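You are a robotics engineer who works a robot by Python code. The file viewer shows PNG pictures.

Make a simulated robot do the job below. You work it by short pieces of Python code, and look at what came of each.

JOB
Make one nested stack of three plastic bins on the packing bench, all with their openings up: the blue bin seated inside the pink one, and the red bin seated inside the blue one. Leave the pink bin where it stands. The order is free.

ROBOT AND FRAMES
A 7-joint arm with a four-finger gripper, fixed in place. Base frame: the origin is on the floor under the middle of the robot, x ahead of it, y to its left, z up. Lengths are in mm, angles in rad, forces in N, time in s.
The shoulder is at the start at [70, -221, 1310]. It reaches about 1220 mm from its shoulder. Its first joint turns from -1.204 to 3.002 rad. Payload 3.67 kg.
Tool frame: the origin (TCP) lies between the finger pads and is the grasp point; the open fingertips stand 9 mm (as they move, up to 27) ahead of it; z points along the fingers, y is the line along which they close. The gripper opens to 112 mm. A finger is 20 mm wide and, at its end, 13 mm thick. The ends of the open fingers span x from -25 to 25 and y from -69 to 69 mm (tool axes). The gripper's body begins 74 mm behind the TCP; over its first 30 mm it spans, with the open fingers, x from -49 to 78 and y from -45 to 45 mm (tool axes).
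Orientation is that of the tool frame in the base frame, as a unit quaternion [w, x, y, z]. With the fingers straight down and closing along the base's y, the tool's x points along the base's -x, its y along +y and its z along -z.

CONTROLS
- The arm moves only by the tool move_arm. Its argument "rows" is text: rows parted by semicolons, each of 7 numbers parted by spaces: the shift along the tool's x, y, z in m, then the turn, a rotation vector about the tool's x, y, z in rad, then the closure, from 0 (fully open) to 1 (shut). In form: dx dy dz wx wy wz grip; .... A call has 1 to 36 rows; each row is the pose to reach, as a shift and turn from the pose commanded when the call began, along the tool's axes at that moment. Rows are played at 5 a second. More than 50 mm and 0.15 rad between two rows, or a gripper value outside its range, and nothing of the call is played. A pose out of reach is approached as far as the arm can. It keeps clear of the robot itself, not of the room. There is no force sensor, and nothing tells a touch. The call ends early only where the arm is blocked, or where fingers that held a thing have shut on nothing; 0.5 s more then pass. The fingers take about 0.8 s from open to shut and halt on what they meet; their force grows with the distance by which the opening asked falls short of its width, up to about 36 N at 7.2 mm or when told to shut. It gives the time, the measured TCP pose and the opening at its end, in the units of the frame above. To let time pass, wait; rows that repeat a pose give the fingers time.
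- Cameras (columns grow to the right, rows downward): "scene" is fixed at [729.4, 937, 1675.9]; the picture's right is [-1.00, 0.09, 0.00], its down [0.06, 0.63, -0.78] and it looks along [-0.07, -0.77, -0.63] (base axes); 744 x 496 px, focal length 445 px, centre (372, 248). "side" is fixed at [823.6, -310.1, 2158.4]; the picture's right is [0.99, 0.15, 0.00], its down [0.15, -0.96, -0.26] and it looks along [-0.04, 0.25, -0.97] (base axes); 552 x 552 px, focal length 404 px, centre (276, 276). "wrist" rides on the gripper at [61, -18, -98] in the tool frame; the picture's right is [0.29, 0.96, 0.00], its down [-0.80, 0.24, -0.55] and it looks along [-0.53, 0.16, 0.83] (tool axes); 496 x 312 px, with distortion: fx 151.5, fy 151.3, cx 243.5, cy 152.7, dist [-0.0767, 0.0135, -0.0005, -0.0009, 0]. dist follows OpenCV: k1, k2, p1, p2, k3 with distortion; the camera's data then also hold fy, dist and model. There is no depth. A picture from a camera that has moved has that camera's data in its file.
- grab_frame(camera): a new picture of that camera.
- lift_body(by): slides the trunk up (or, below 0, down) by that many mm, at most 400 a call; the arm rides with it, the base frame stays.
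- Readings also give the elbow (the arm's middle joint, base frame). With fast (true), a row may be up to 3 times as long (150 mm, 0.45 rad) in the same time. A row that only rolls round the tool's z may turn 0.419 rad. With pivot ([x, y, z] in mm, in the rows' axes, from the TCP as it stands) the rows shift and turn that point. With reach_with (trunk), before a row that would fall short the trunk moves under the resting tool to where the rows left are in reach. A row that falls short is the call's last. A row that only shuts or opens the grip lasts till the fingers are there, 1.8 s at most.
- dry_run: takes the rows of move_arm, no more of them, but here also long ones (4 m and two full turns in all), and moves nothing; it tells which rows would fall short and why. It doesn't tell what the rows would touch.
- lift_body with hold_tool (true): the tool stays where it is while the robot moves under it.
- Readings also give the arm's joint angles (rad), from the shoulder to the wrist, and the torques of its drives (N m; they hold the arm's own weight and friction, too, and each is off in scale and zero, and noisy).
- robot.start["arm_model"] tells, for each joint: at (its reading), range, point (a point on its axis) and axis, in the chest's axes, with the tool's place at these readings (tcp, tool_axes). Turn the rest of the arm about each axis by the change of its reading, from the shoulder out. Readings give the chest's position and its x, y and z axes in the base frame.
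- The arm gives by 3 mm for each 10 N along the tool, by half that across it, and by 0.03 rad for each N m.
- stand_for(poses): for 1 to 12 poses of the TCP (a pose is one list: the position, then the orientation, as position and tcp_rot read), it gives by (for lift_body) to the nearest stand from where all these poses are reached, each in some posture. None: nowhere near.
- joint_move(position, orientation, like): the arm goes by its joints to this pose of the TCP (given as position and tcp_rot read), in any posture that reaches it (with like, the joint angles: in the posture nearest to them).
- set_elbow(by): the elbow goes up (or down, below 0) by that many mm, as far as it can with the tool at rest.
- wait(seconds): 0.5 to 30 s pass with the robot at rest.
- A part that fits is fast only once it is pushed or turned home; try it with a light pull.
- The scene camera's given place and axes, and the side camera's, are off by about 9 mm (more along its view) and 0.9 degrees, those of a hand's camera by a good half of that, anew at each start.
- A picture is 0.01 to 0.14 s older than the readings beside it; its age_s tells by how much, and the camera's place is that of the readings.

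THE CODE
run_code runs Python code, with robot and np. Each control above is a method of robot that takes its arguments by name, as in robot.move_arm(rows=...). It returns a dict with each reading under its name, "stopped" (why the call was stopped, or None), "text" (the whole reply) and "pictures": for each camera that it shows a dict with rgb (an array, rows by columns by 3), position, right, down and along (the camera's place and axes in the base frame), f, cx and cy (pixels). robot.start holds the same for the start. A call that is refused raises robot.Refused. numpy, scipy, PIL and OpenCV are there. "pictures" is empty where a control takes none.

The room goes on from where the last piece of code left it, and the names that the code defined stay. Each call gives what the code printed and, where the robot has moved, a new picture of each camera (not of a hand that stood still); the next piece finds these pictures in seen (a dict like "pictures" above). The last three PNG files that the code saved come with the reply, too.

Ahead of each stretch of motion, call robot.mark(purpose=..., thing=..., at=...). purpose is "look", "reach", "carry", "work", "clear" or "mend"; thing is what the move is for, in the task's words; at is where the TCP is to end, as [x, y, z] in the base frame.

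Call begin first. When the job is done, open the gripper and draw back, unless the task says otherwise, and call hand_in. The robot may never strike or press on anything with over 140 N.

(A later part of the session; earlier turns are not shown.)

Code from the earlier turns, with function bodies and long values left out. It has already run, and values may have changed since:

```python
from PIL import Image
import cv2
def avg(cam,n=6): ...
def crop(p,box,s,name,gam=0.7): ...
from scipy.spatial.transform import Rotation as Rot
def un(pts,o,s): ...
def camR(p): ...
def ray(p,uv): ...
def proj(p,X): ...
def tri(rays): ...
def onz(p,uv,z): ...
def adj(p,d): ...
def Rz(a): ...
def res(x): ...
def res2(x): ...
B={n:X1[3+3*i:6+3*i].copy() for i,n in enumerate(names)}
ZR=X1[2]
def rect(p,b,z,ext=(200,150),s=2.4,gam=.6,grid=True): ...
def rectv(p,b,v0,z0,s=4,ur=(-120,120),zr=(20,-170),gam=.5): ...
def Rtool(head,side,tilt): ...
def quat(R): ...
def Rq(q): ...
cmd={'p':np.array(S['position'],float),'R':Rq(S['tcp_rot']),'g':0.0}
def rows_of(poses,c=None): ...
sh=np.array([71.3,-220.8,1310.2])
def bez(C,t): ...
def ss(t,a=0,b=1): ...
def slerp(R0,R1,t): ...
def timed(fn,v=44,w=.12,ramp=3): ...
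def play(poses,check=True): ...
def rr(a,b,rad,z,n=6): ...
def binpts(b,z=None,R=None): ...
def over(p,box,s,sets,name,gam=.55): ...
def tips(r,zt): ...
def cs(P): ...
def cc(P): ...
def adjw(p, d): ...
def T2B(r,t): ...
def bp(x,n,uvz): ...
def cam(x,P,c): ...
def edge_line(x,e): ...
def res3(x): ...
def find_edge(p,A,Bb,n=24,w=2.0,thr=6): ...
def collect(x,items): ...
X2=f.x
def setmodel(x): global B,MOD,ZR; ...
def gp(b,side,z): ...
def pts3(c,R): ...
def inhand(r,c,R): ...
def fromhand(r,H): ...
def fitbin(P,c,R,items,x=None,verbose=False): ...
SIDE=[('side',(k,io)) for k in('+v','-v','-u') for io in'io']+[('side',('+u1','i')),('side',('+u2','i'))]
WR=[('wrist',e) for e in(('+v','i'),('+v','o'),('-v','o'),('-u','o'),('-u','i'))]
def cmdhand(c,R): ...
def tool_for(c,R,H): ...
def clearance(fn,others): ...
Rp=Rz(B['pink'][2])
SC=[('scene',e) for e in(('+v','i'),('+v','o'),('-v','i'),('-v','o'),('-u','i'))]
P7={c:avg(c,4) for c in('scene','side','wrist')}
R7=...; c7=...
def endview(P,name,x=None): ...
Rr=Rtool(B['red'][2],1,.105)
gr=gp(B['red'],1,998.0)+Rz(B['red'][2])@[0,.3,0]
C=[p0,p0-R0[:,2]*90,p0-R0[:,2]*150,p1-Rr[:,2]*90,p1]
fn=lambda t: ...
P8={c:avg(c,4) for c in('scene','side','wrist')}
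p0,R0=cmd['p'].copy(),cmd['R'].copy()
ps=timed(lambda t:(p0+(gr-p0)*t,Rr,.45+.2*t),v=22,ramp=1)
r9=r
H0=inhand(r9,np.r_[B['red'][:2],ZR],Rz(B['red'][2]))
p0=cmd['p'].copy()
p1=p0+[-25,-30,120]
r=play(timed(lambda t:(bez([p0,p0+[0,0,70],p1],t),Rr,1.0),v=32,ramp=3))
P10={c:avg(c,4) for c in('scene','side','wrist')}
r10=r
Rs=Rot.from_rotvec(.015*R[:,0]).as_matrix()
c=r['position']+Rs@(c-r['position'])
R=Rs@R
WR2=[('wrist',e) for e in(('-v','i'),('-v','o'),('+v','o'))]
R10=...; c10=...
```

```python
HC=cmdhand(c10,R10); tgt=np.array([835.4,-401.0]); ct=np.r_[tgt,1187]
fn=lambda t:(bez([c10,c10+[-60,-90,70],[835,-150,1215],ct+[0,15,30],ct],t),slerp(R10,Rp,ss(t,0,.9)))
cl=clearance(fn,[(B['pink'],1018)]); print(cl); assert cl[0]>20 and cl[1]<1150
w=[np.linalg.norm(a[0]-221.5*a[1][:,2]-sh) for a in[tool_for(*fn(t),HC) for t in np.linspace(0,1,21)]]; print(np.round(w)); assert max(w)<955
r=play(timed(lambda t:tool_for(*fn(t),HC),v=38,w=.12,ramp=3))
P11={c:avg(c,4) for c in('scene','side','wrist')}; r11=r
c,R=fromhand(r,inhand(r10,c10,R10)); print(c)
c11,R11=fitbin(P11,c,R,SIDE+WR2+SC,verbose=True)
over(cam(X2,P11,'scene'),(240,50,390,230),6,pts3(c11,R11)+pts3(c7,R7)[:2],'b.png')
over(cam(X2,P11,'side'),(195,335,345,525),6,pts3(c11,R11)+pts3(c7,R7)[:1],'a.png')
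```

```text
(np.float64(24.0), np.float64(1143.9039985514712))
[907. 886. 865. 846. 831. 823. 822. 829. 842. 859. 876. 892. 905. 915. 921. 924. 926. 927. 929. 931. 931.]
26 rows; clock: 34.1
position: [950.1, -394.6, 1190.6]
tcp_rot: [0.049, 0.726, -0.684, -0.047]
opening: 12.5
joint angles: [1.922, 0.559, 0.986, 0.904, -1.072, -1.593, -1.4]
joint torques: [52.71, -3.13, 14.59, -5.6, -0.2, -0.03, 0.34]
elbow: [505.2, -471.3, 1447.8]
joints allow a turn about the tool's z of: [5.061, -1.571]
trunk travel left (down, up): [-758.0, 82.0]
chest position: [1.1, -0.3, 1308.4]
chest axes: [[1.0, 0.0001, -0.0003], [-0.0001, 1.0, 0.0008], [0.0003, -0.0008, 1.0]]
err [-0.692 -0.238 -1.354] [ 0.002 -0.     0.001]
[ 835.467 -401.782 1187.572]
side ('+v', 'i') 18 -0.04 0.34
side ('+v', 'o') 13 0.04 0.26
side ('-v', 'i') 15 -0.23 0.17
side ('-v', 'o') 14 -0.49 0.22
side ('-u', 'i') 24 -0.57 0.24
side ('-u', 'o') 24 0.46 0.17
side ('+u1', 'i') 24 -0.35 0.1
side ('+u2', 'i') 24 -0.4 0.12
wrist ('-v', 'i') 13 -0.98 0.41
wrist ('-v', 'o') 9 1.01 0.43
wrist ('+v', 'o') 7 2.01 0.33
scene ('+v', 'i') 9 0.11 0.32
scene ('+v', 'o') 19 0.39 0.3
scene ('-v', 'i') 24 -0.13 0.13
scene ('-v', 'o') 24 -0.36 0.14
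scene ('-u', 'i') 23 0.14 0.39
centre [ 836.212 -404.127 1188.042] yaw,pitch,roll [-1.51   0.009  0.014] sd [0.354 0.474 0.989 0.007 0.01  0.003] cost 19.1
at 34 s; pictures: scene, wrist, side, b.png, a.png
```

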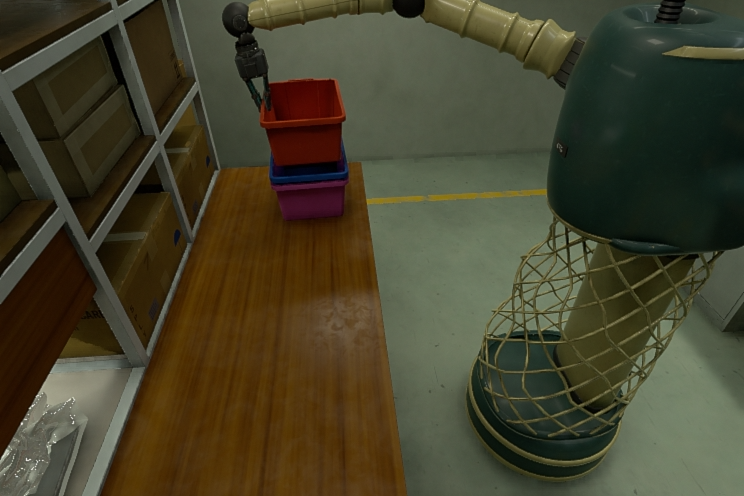

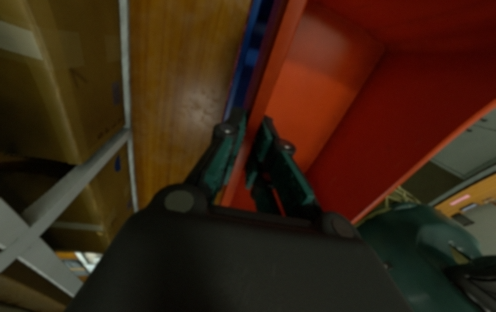

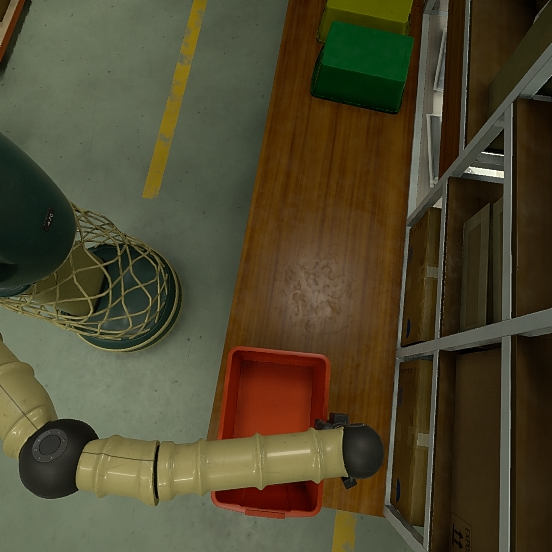

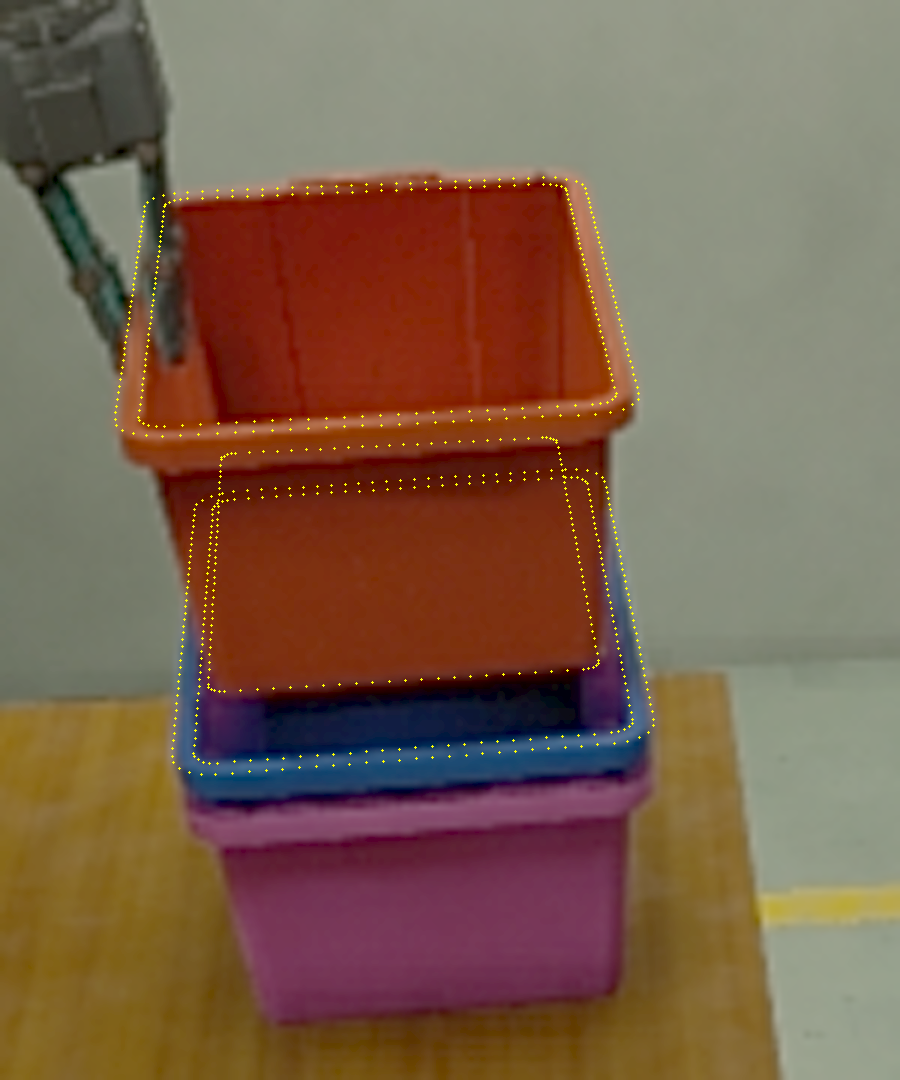

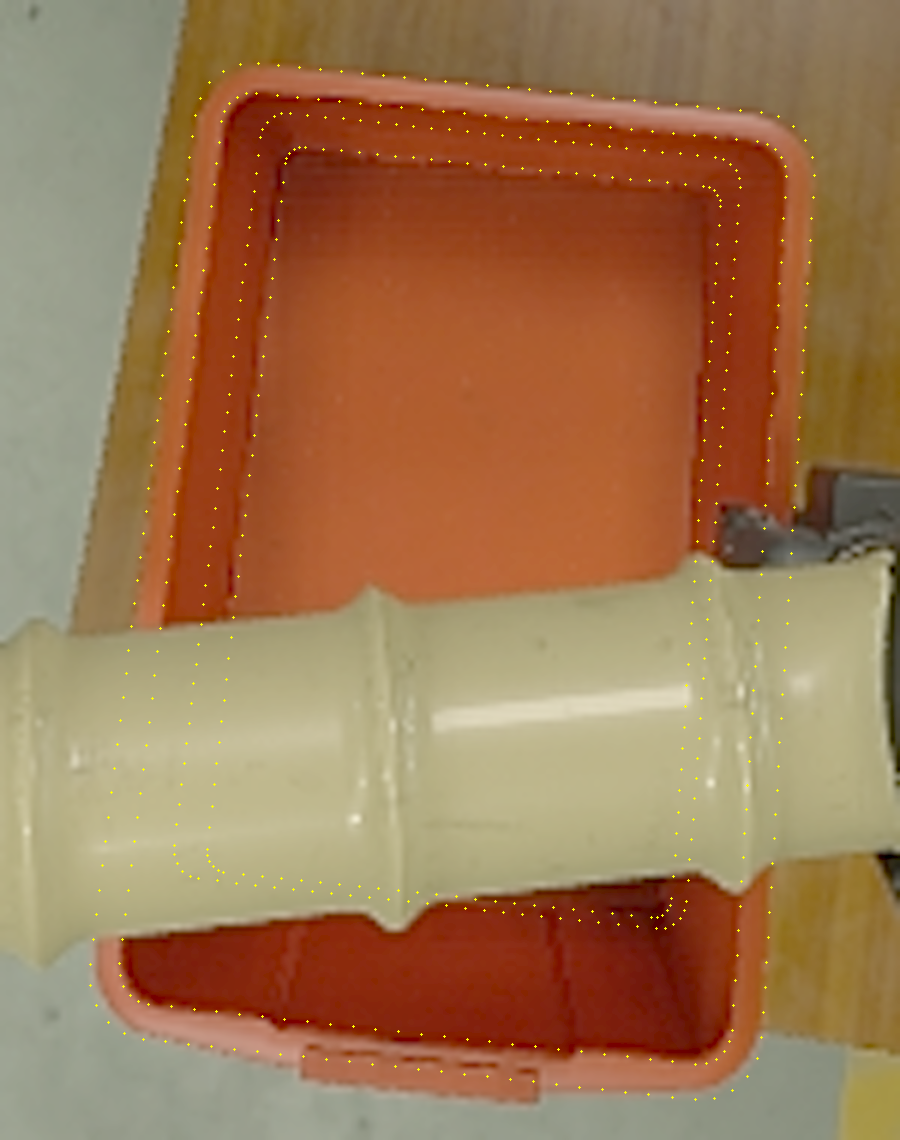

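```python
p0,R0=cmd['p'].copy(),cmd['R'].copy(); d=np.array([-.6,1.6,0]); p1=p0+d+[0,0,1041.5-1187.6]
ps=timed(lambda t:(bez([p0,p0+d+[0,0,-20],p0+d+[0,0,-80],p1+[0,0,7]],t),R0,1.0),v=18,ramp=2)+[(p1+[0,0,3],R0,1.0),(p1,R0,1.0)]
r=play(ps)
P12={c:avg(c,4) for c in('scene','side','wrist')}; r12=r
c,R=fromhand(r,inhand(r10,c10,R10)); print(c)
c12,R12=fitbin(P12,c,R,SIDE+SC)
endview(P12,'a.png')
over(cam(X2,P12,'scene'),(255,100,370,230),8,[],'b.png')
crop(P12['wrist'],(0,0,496,312),3,'c.png',.55)
```

```text
12 rows; clock: 36.7
position: [951.1, -393.8, 1048.7]
tcp_rot: [0.047, 0.725, -0.686, -0.043]
opening: 12.5
joint angles: [1.773, 0.571, 0.977, 0.935, -1.11, -1.426, -1.377]
joint torques: [45.45, -3.72, 12.91, -2.62, 0.11, 0.55, 0.16]
elbow: [520.5, -476.1, 1382.9]
joints allow a turn about the tool's z of: [5.061, -1.571]
trunk travel left (down, up): [-758.0, 82.0]
chest position: [-0.8, -1.2, 1310.9]
chest axes: [[1.0, -0.0001, 0.0001], [0.0001, 1.0, 0.0003], [-0.0001, -0.0003, 1.0]]
err [ 0.908 -1.038  2.846] [-0.001 -0.009 -0.003]
[ 836.469 -400.525 1044.7  ]
centre [ 836.662 -402.634 1043.705] yaw,pitch,roll [-1.515  0.008 -0.008] sd [0.371 0.536 1.432 0.009 0.014 0.003] cost 9.2
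at 37 s; pictures: scene, wrist, side, a.png, b.png, c.png
```

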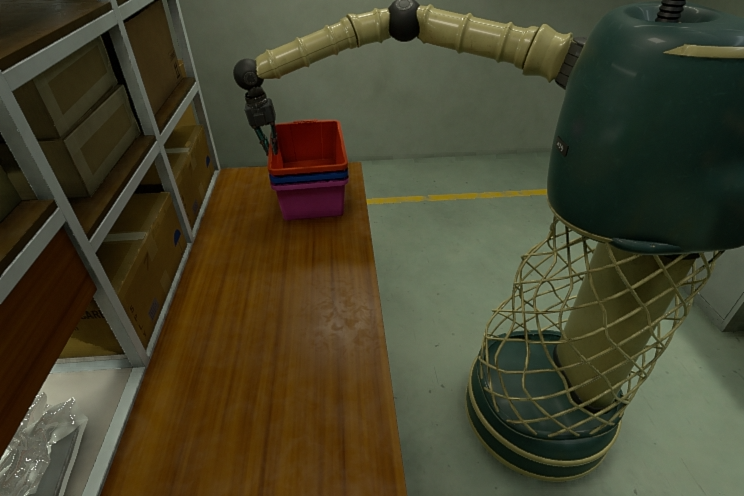

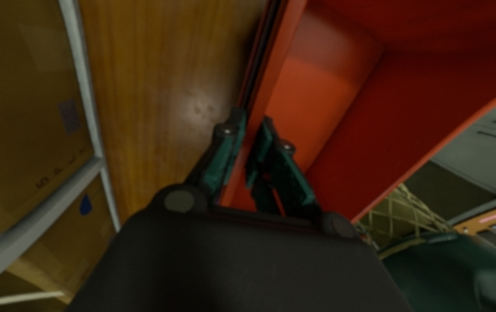

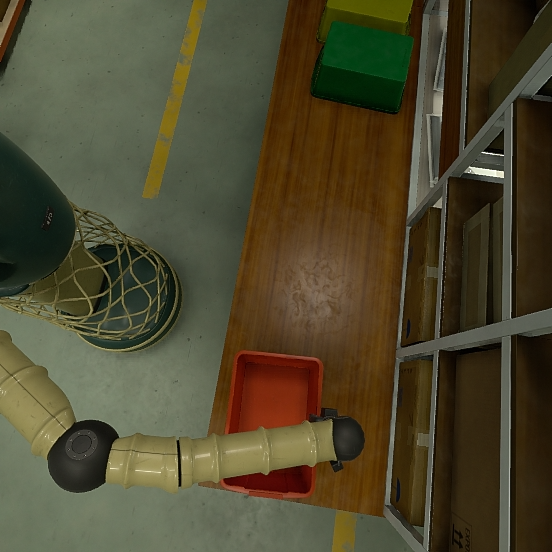

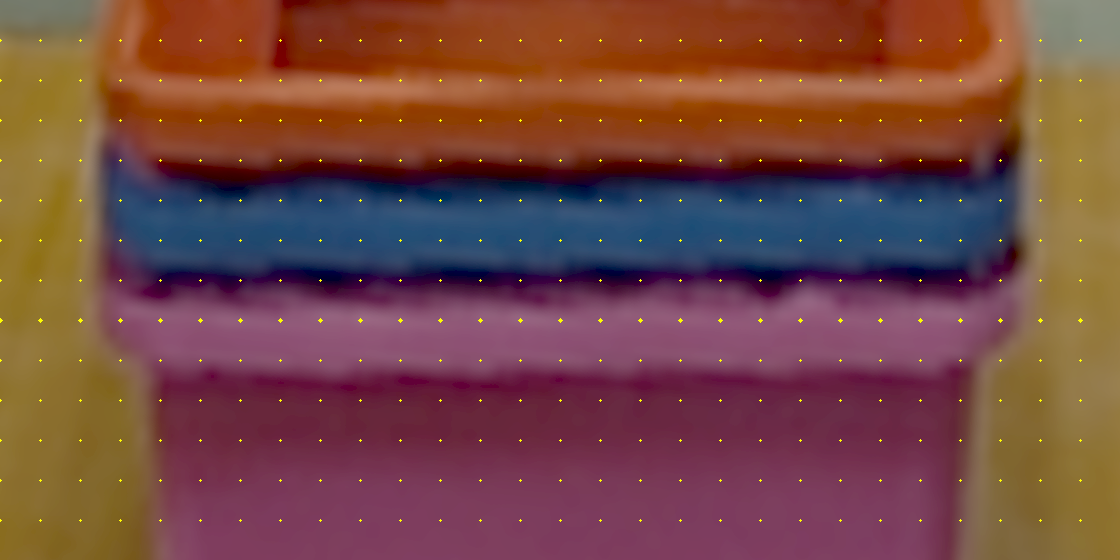

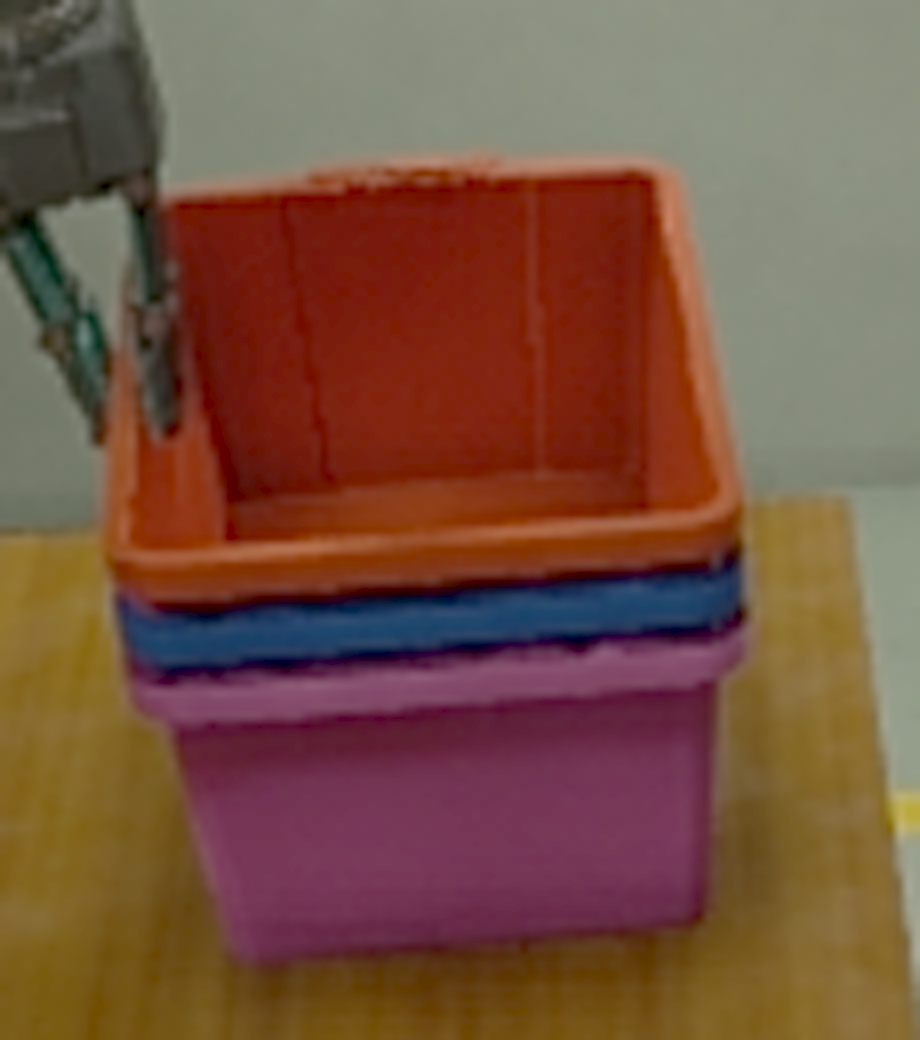

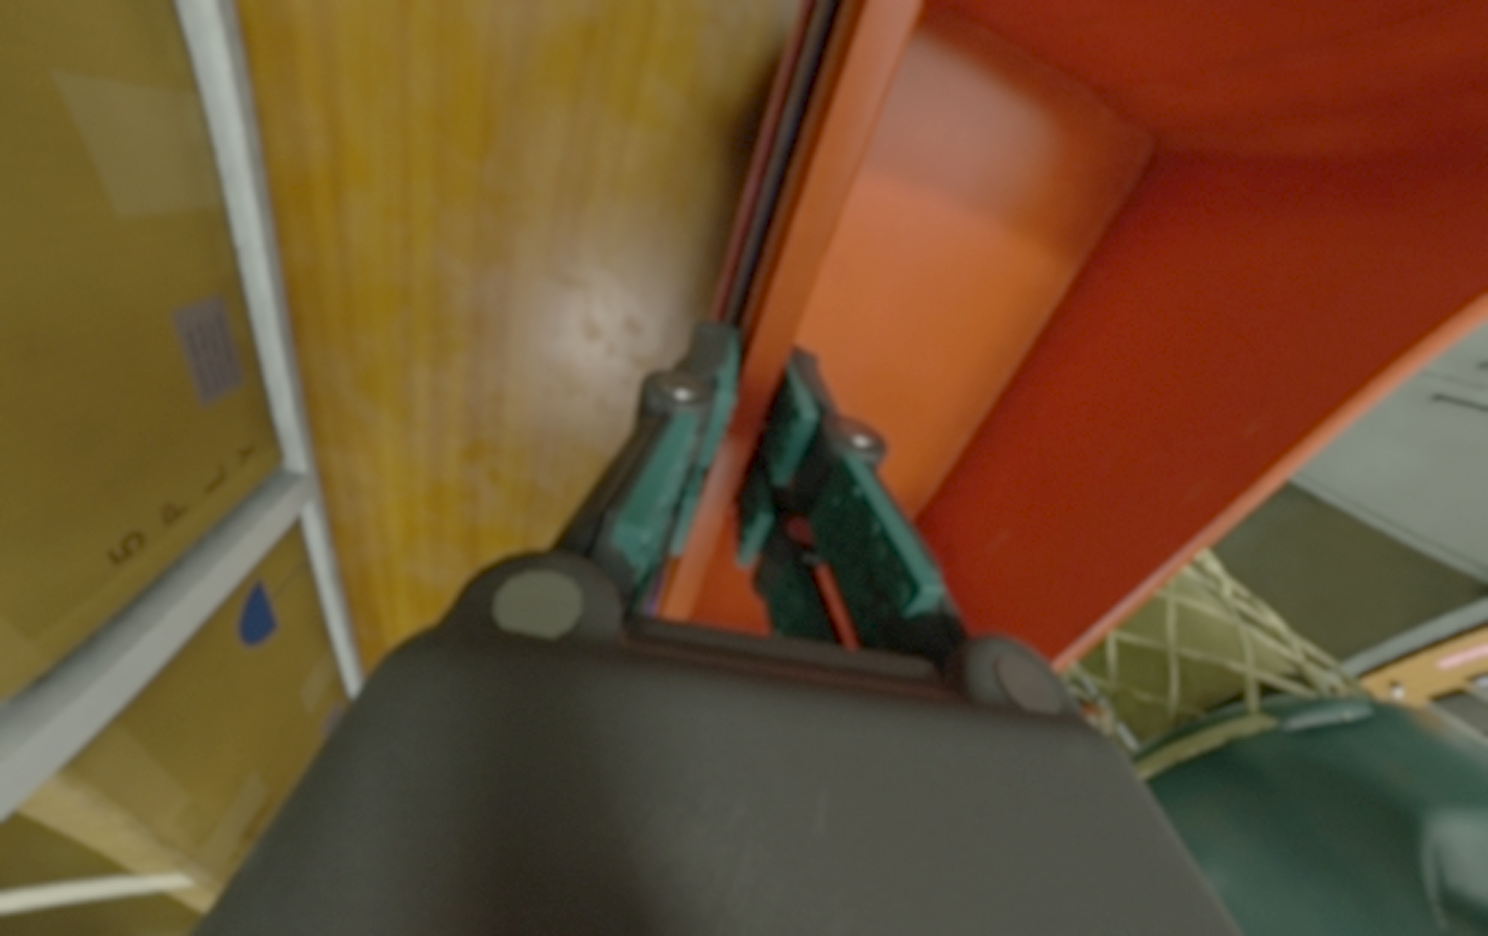

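```python
p0,R0=cmd['p'].copy()+[0,0,3],cmd['R'].copy(); p1=np.array([800,-170,1240.])
robot.mark(purpose='clear',thing='red bin',at=[float(a) for a in p1])
R1=Rtool(B['pink'][2],1,0)
ps=[(p0,R0,.85),(p0,R0,.6)]+timed(lambda t:(bez([p0,p0-R0[:,2]*90,p0+[0,0,180],p1],t),slerp(R0,R1,ss(t,.2,1)),.6*(1-ss(t,0,.7))),v=40,ramp=2)
r=play(ps)
P13={c:avg(c,4) for c in('scene','side','wrist')}
c13,R13=fitbin(P13,c12,R12,SIDE+SC)
endview(P13,'a.png')
over(cam(X2,P13,'scene'),(255,100,370,230),8,binpts(B['pink'])[1:2],'b.png')
crop(P13['wrist'],(0,0,496,312),3,'c.png',.55)
```

```text
14 rows; clock: 40.2
position: [801.0, -171.1, 1239.7]
tcp_rot: [0.002, 0.725, -0.688, 0.001]
opening: 111.0
joint angles: [2.149, 0.609, 1.018, 1.606, -1.107, -1.384, -0.806]
joint torques: [41.72, -5.24, 19.76, -5.64, -0.24, 0.52, 0.24]
elbow: [456.5, -495.6, 1540.8]
joints allow a turn about the tool's z of: [4.712, -2.269]
trunk travel left (down, up): [-758.0, 82.0]
chest position: [0.9, -0.7, 1311.5]
chest axes: [[1.0, -0.0001, -0.0003], [0.0001, 1.0, 0.0004], [0.0003, -0.0004, 1.0]]
err [ 1.  -1.1 -0.3] [-0.004  0.001 -0.002]
centre [ 836.142 -402.877 1042.53 ] yaw,pitch,roll [-1.514  0.014  0.001] sd [0.372 0.493 1.3   0.008 0.014 0.003] cost 7.2
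at 40 s; pictures: scene, wrist, side, a.png, b.png, c.png
```

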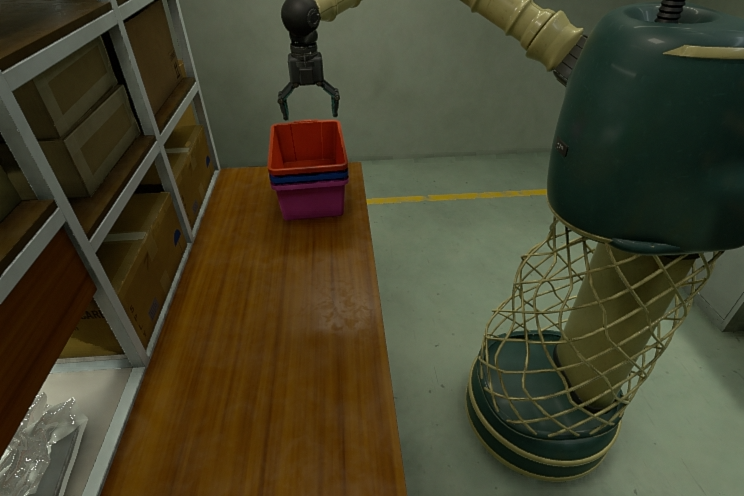

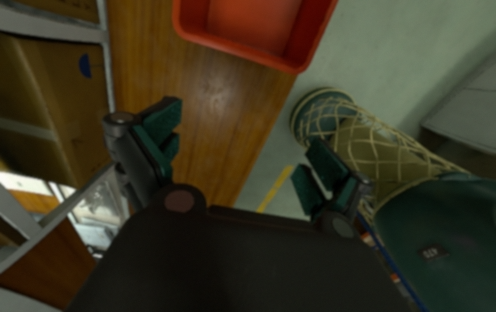

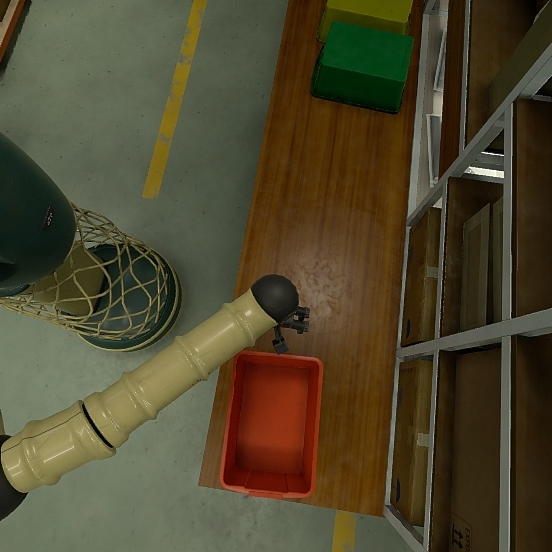

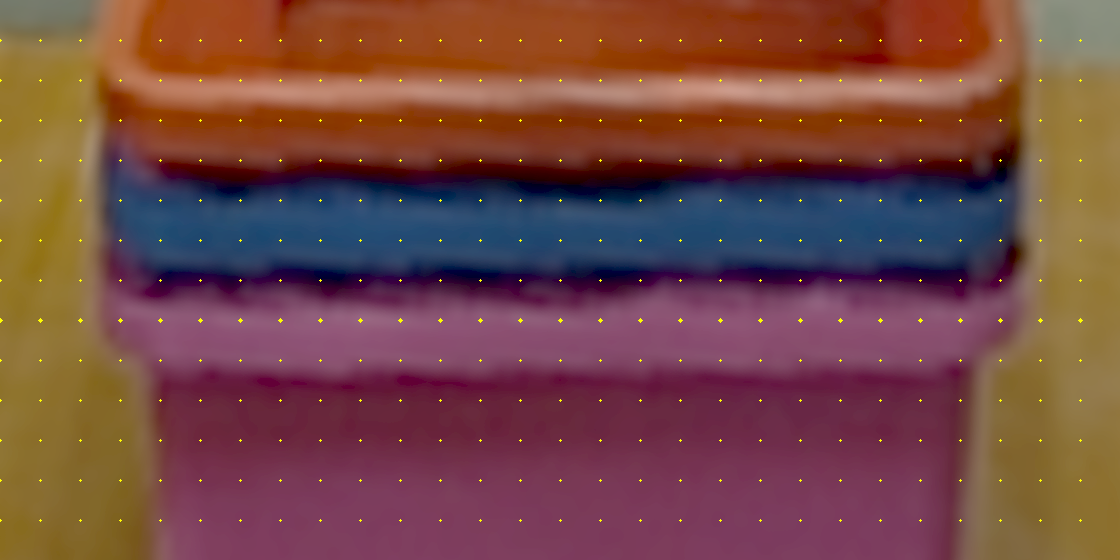

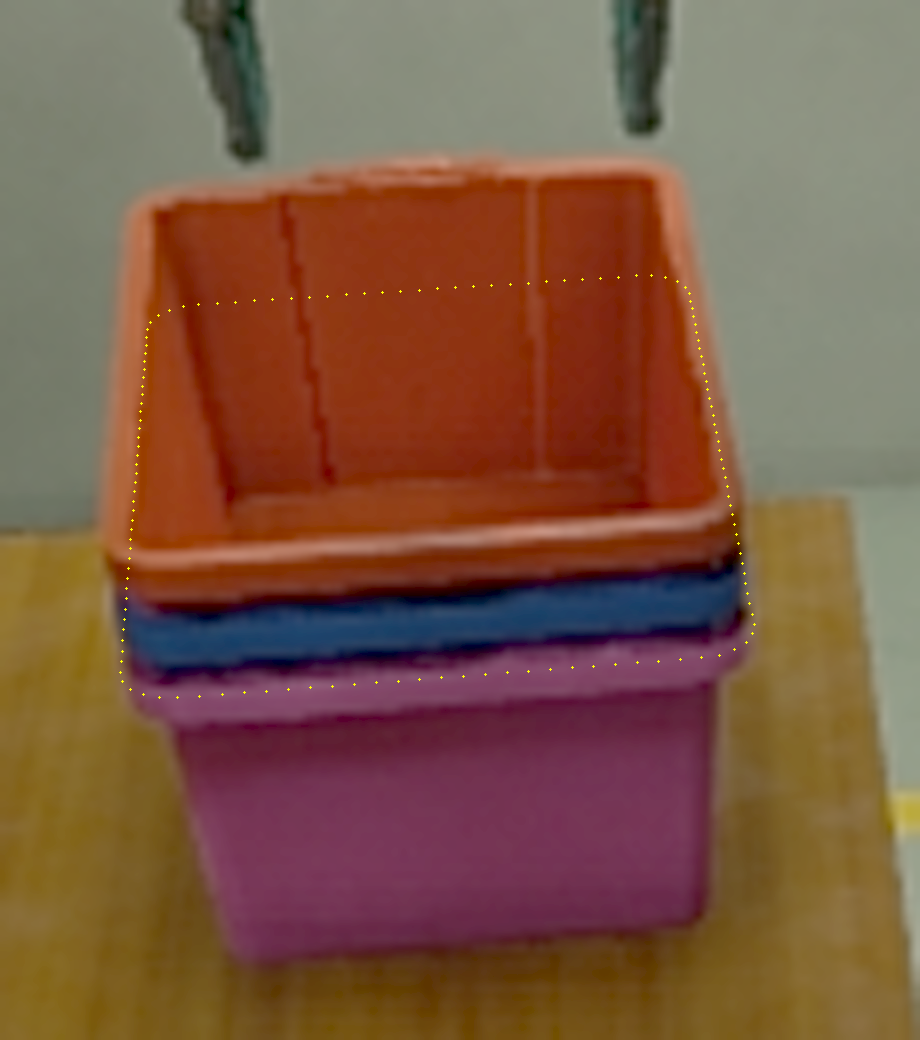

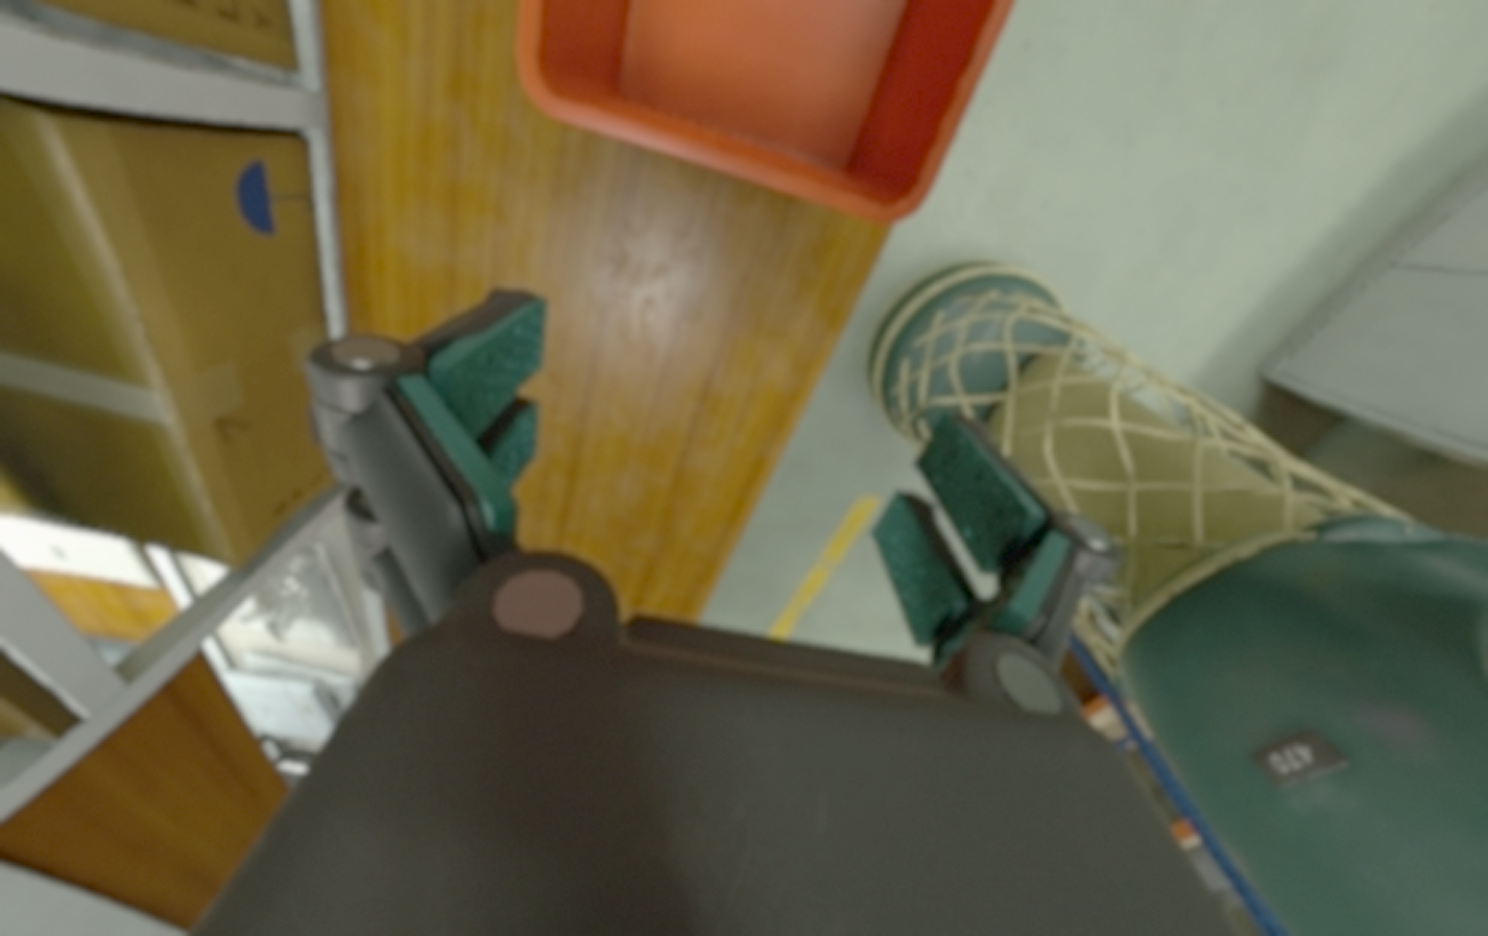

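Request:
hand_in()

```text
Handed in.
```

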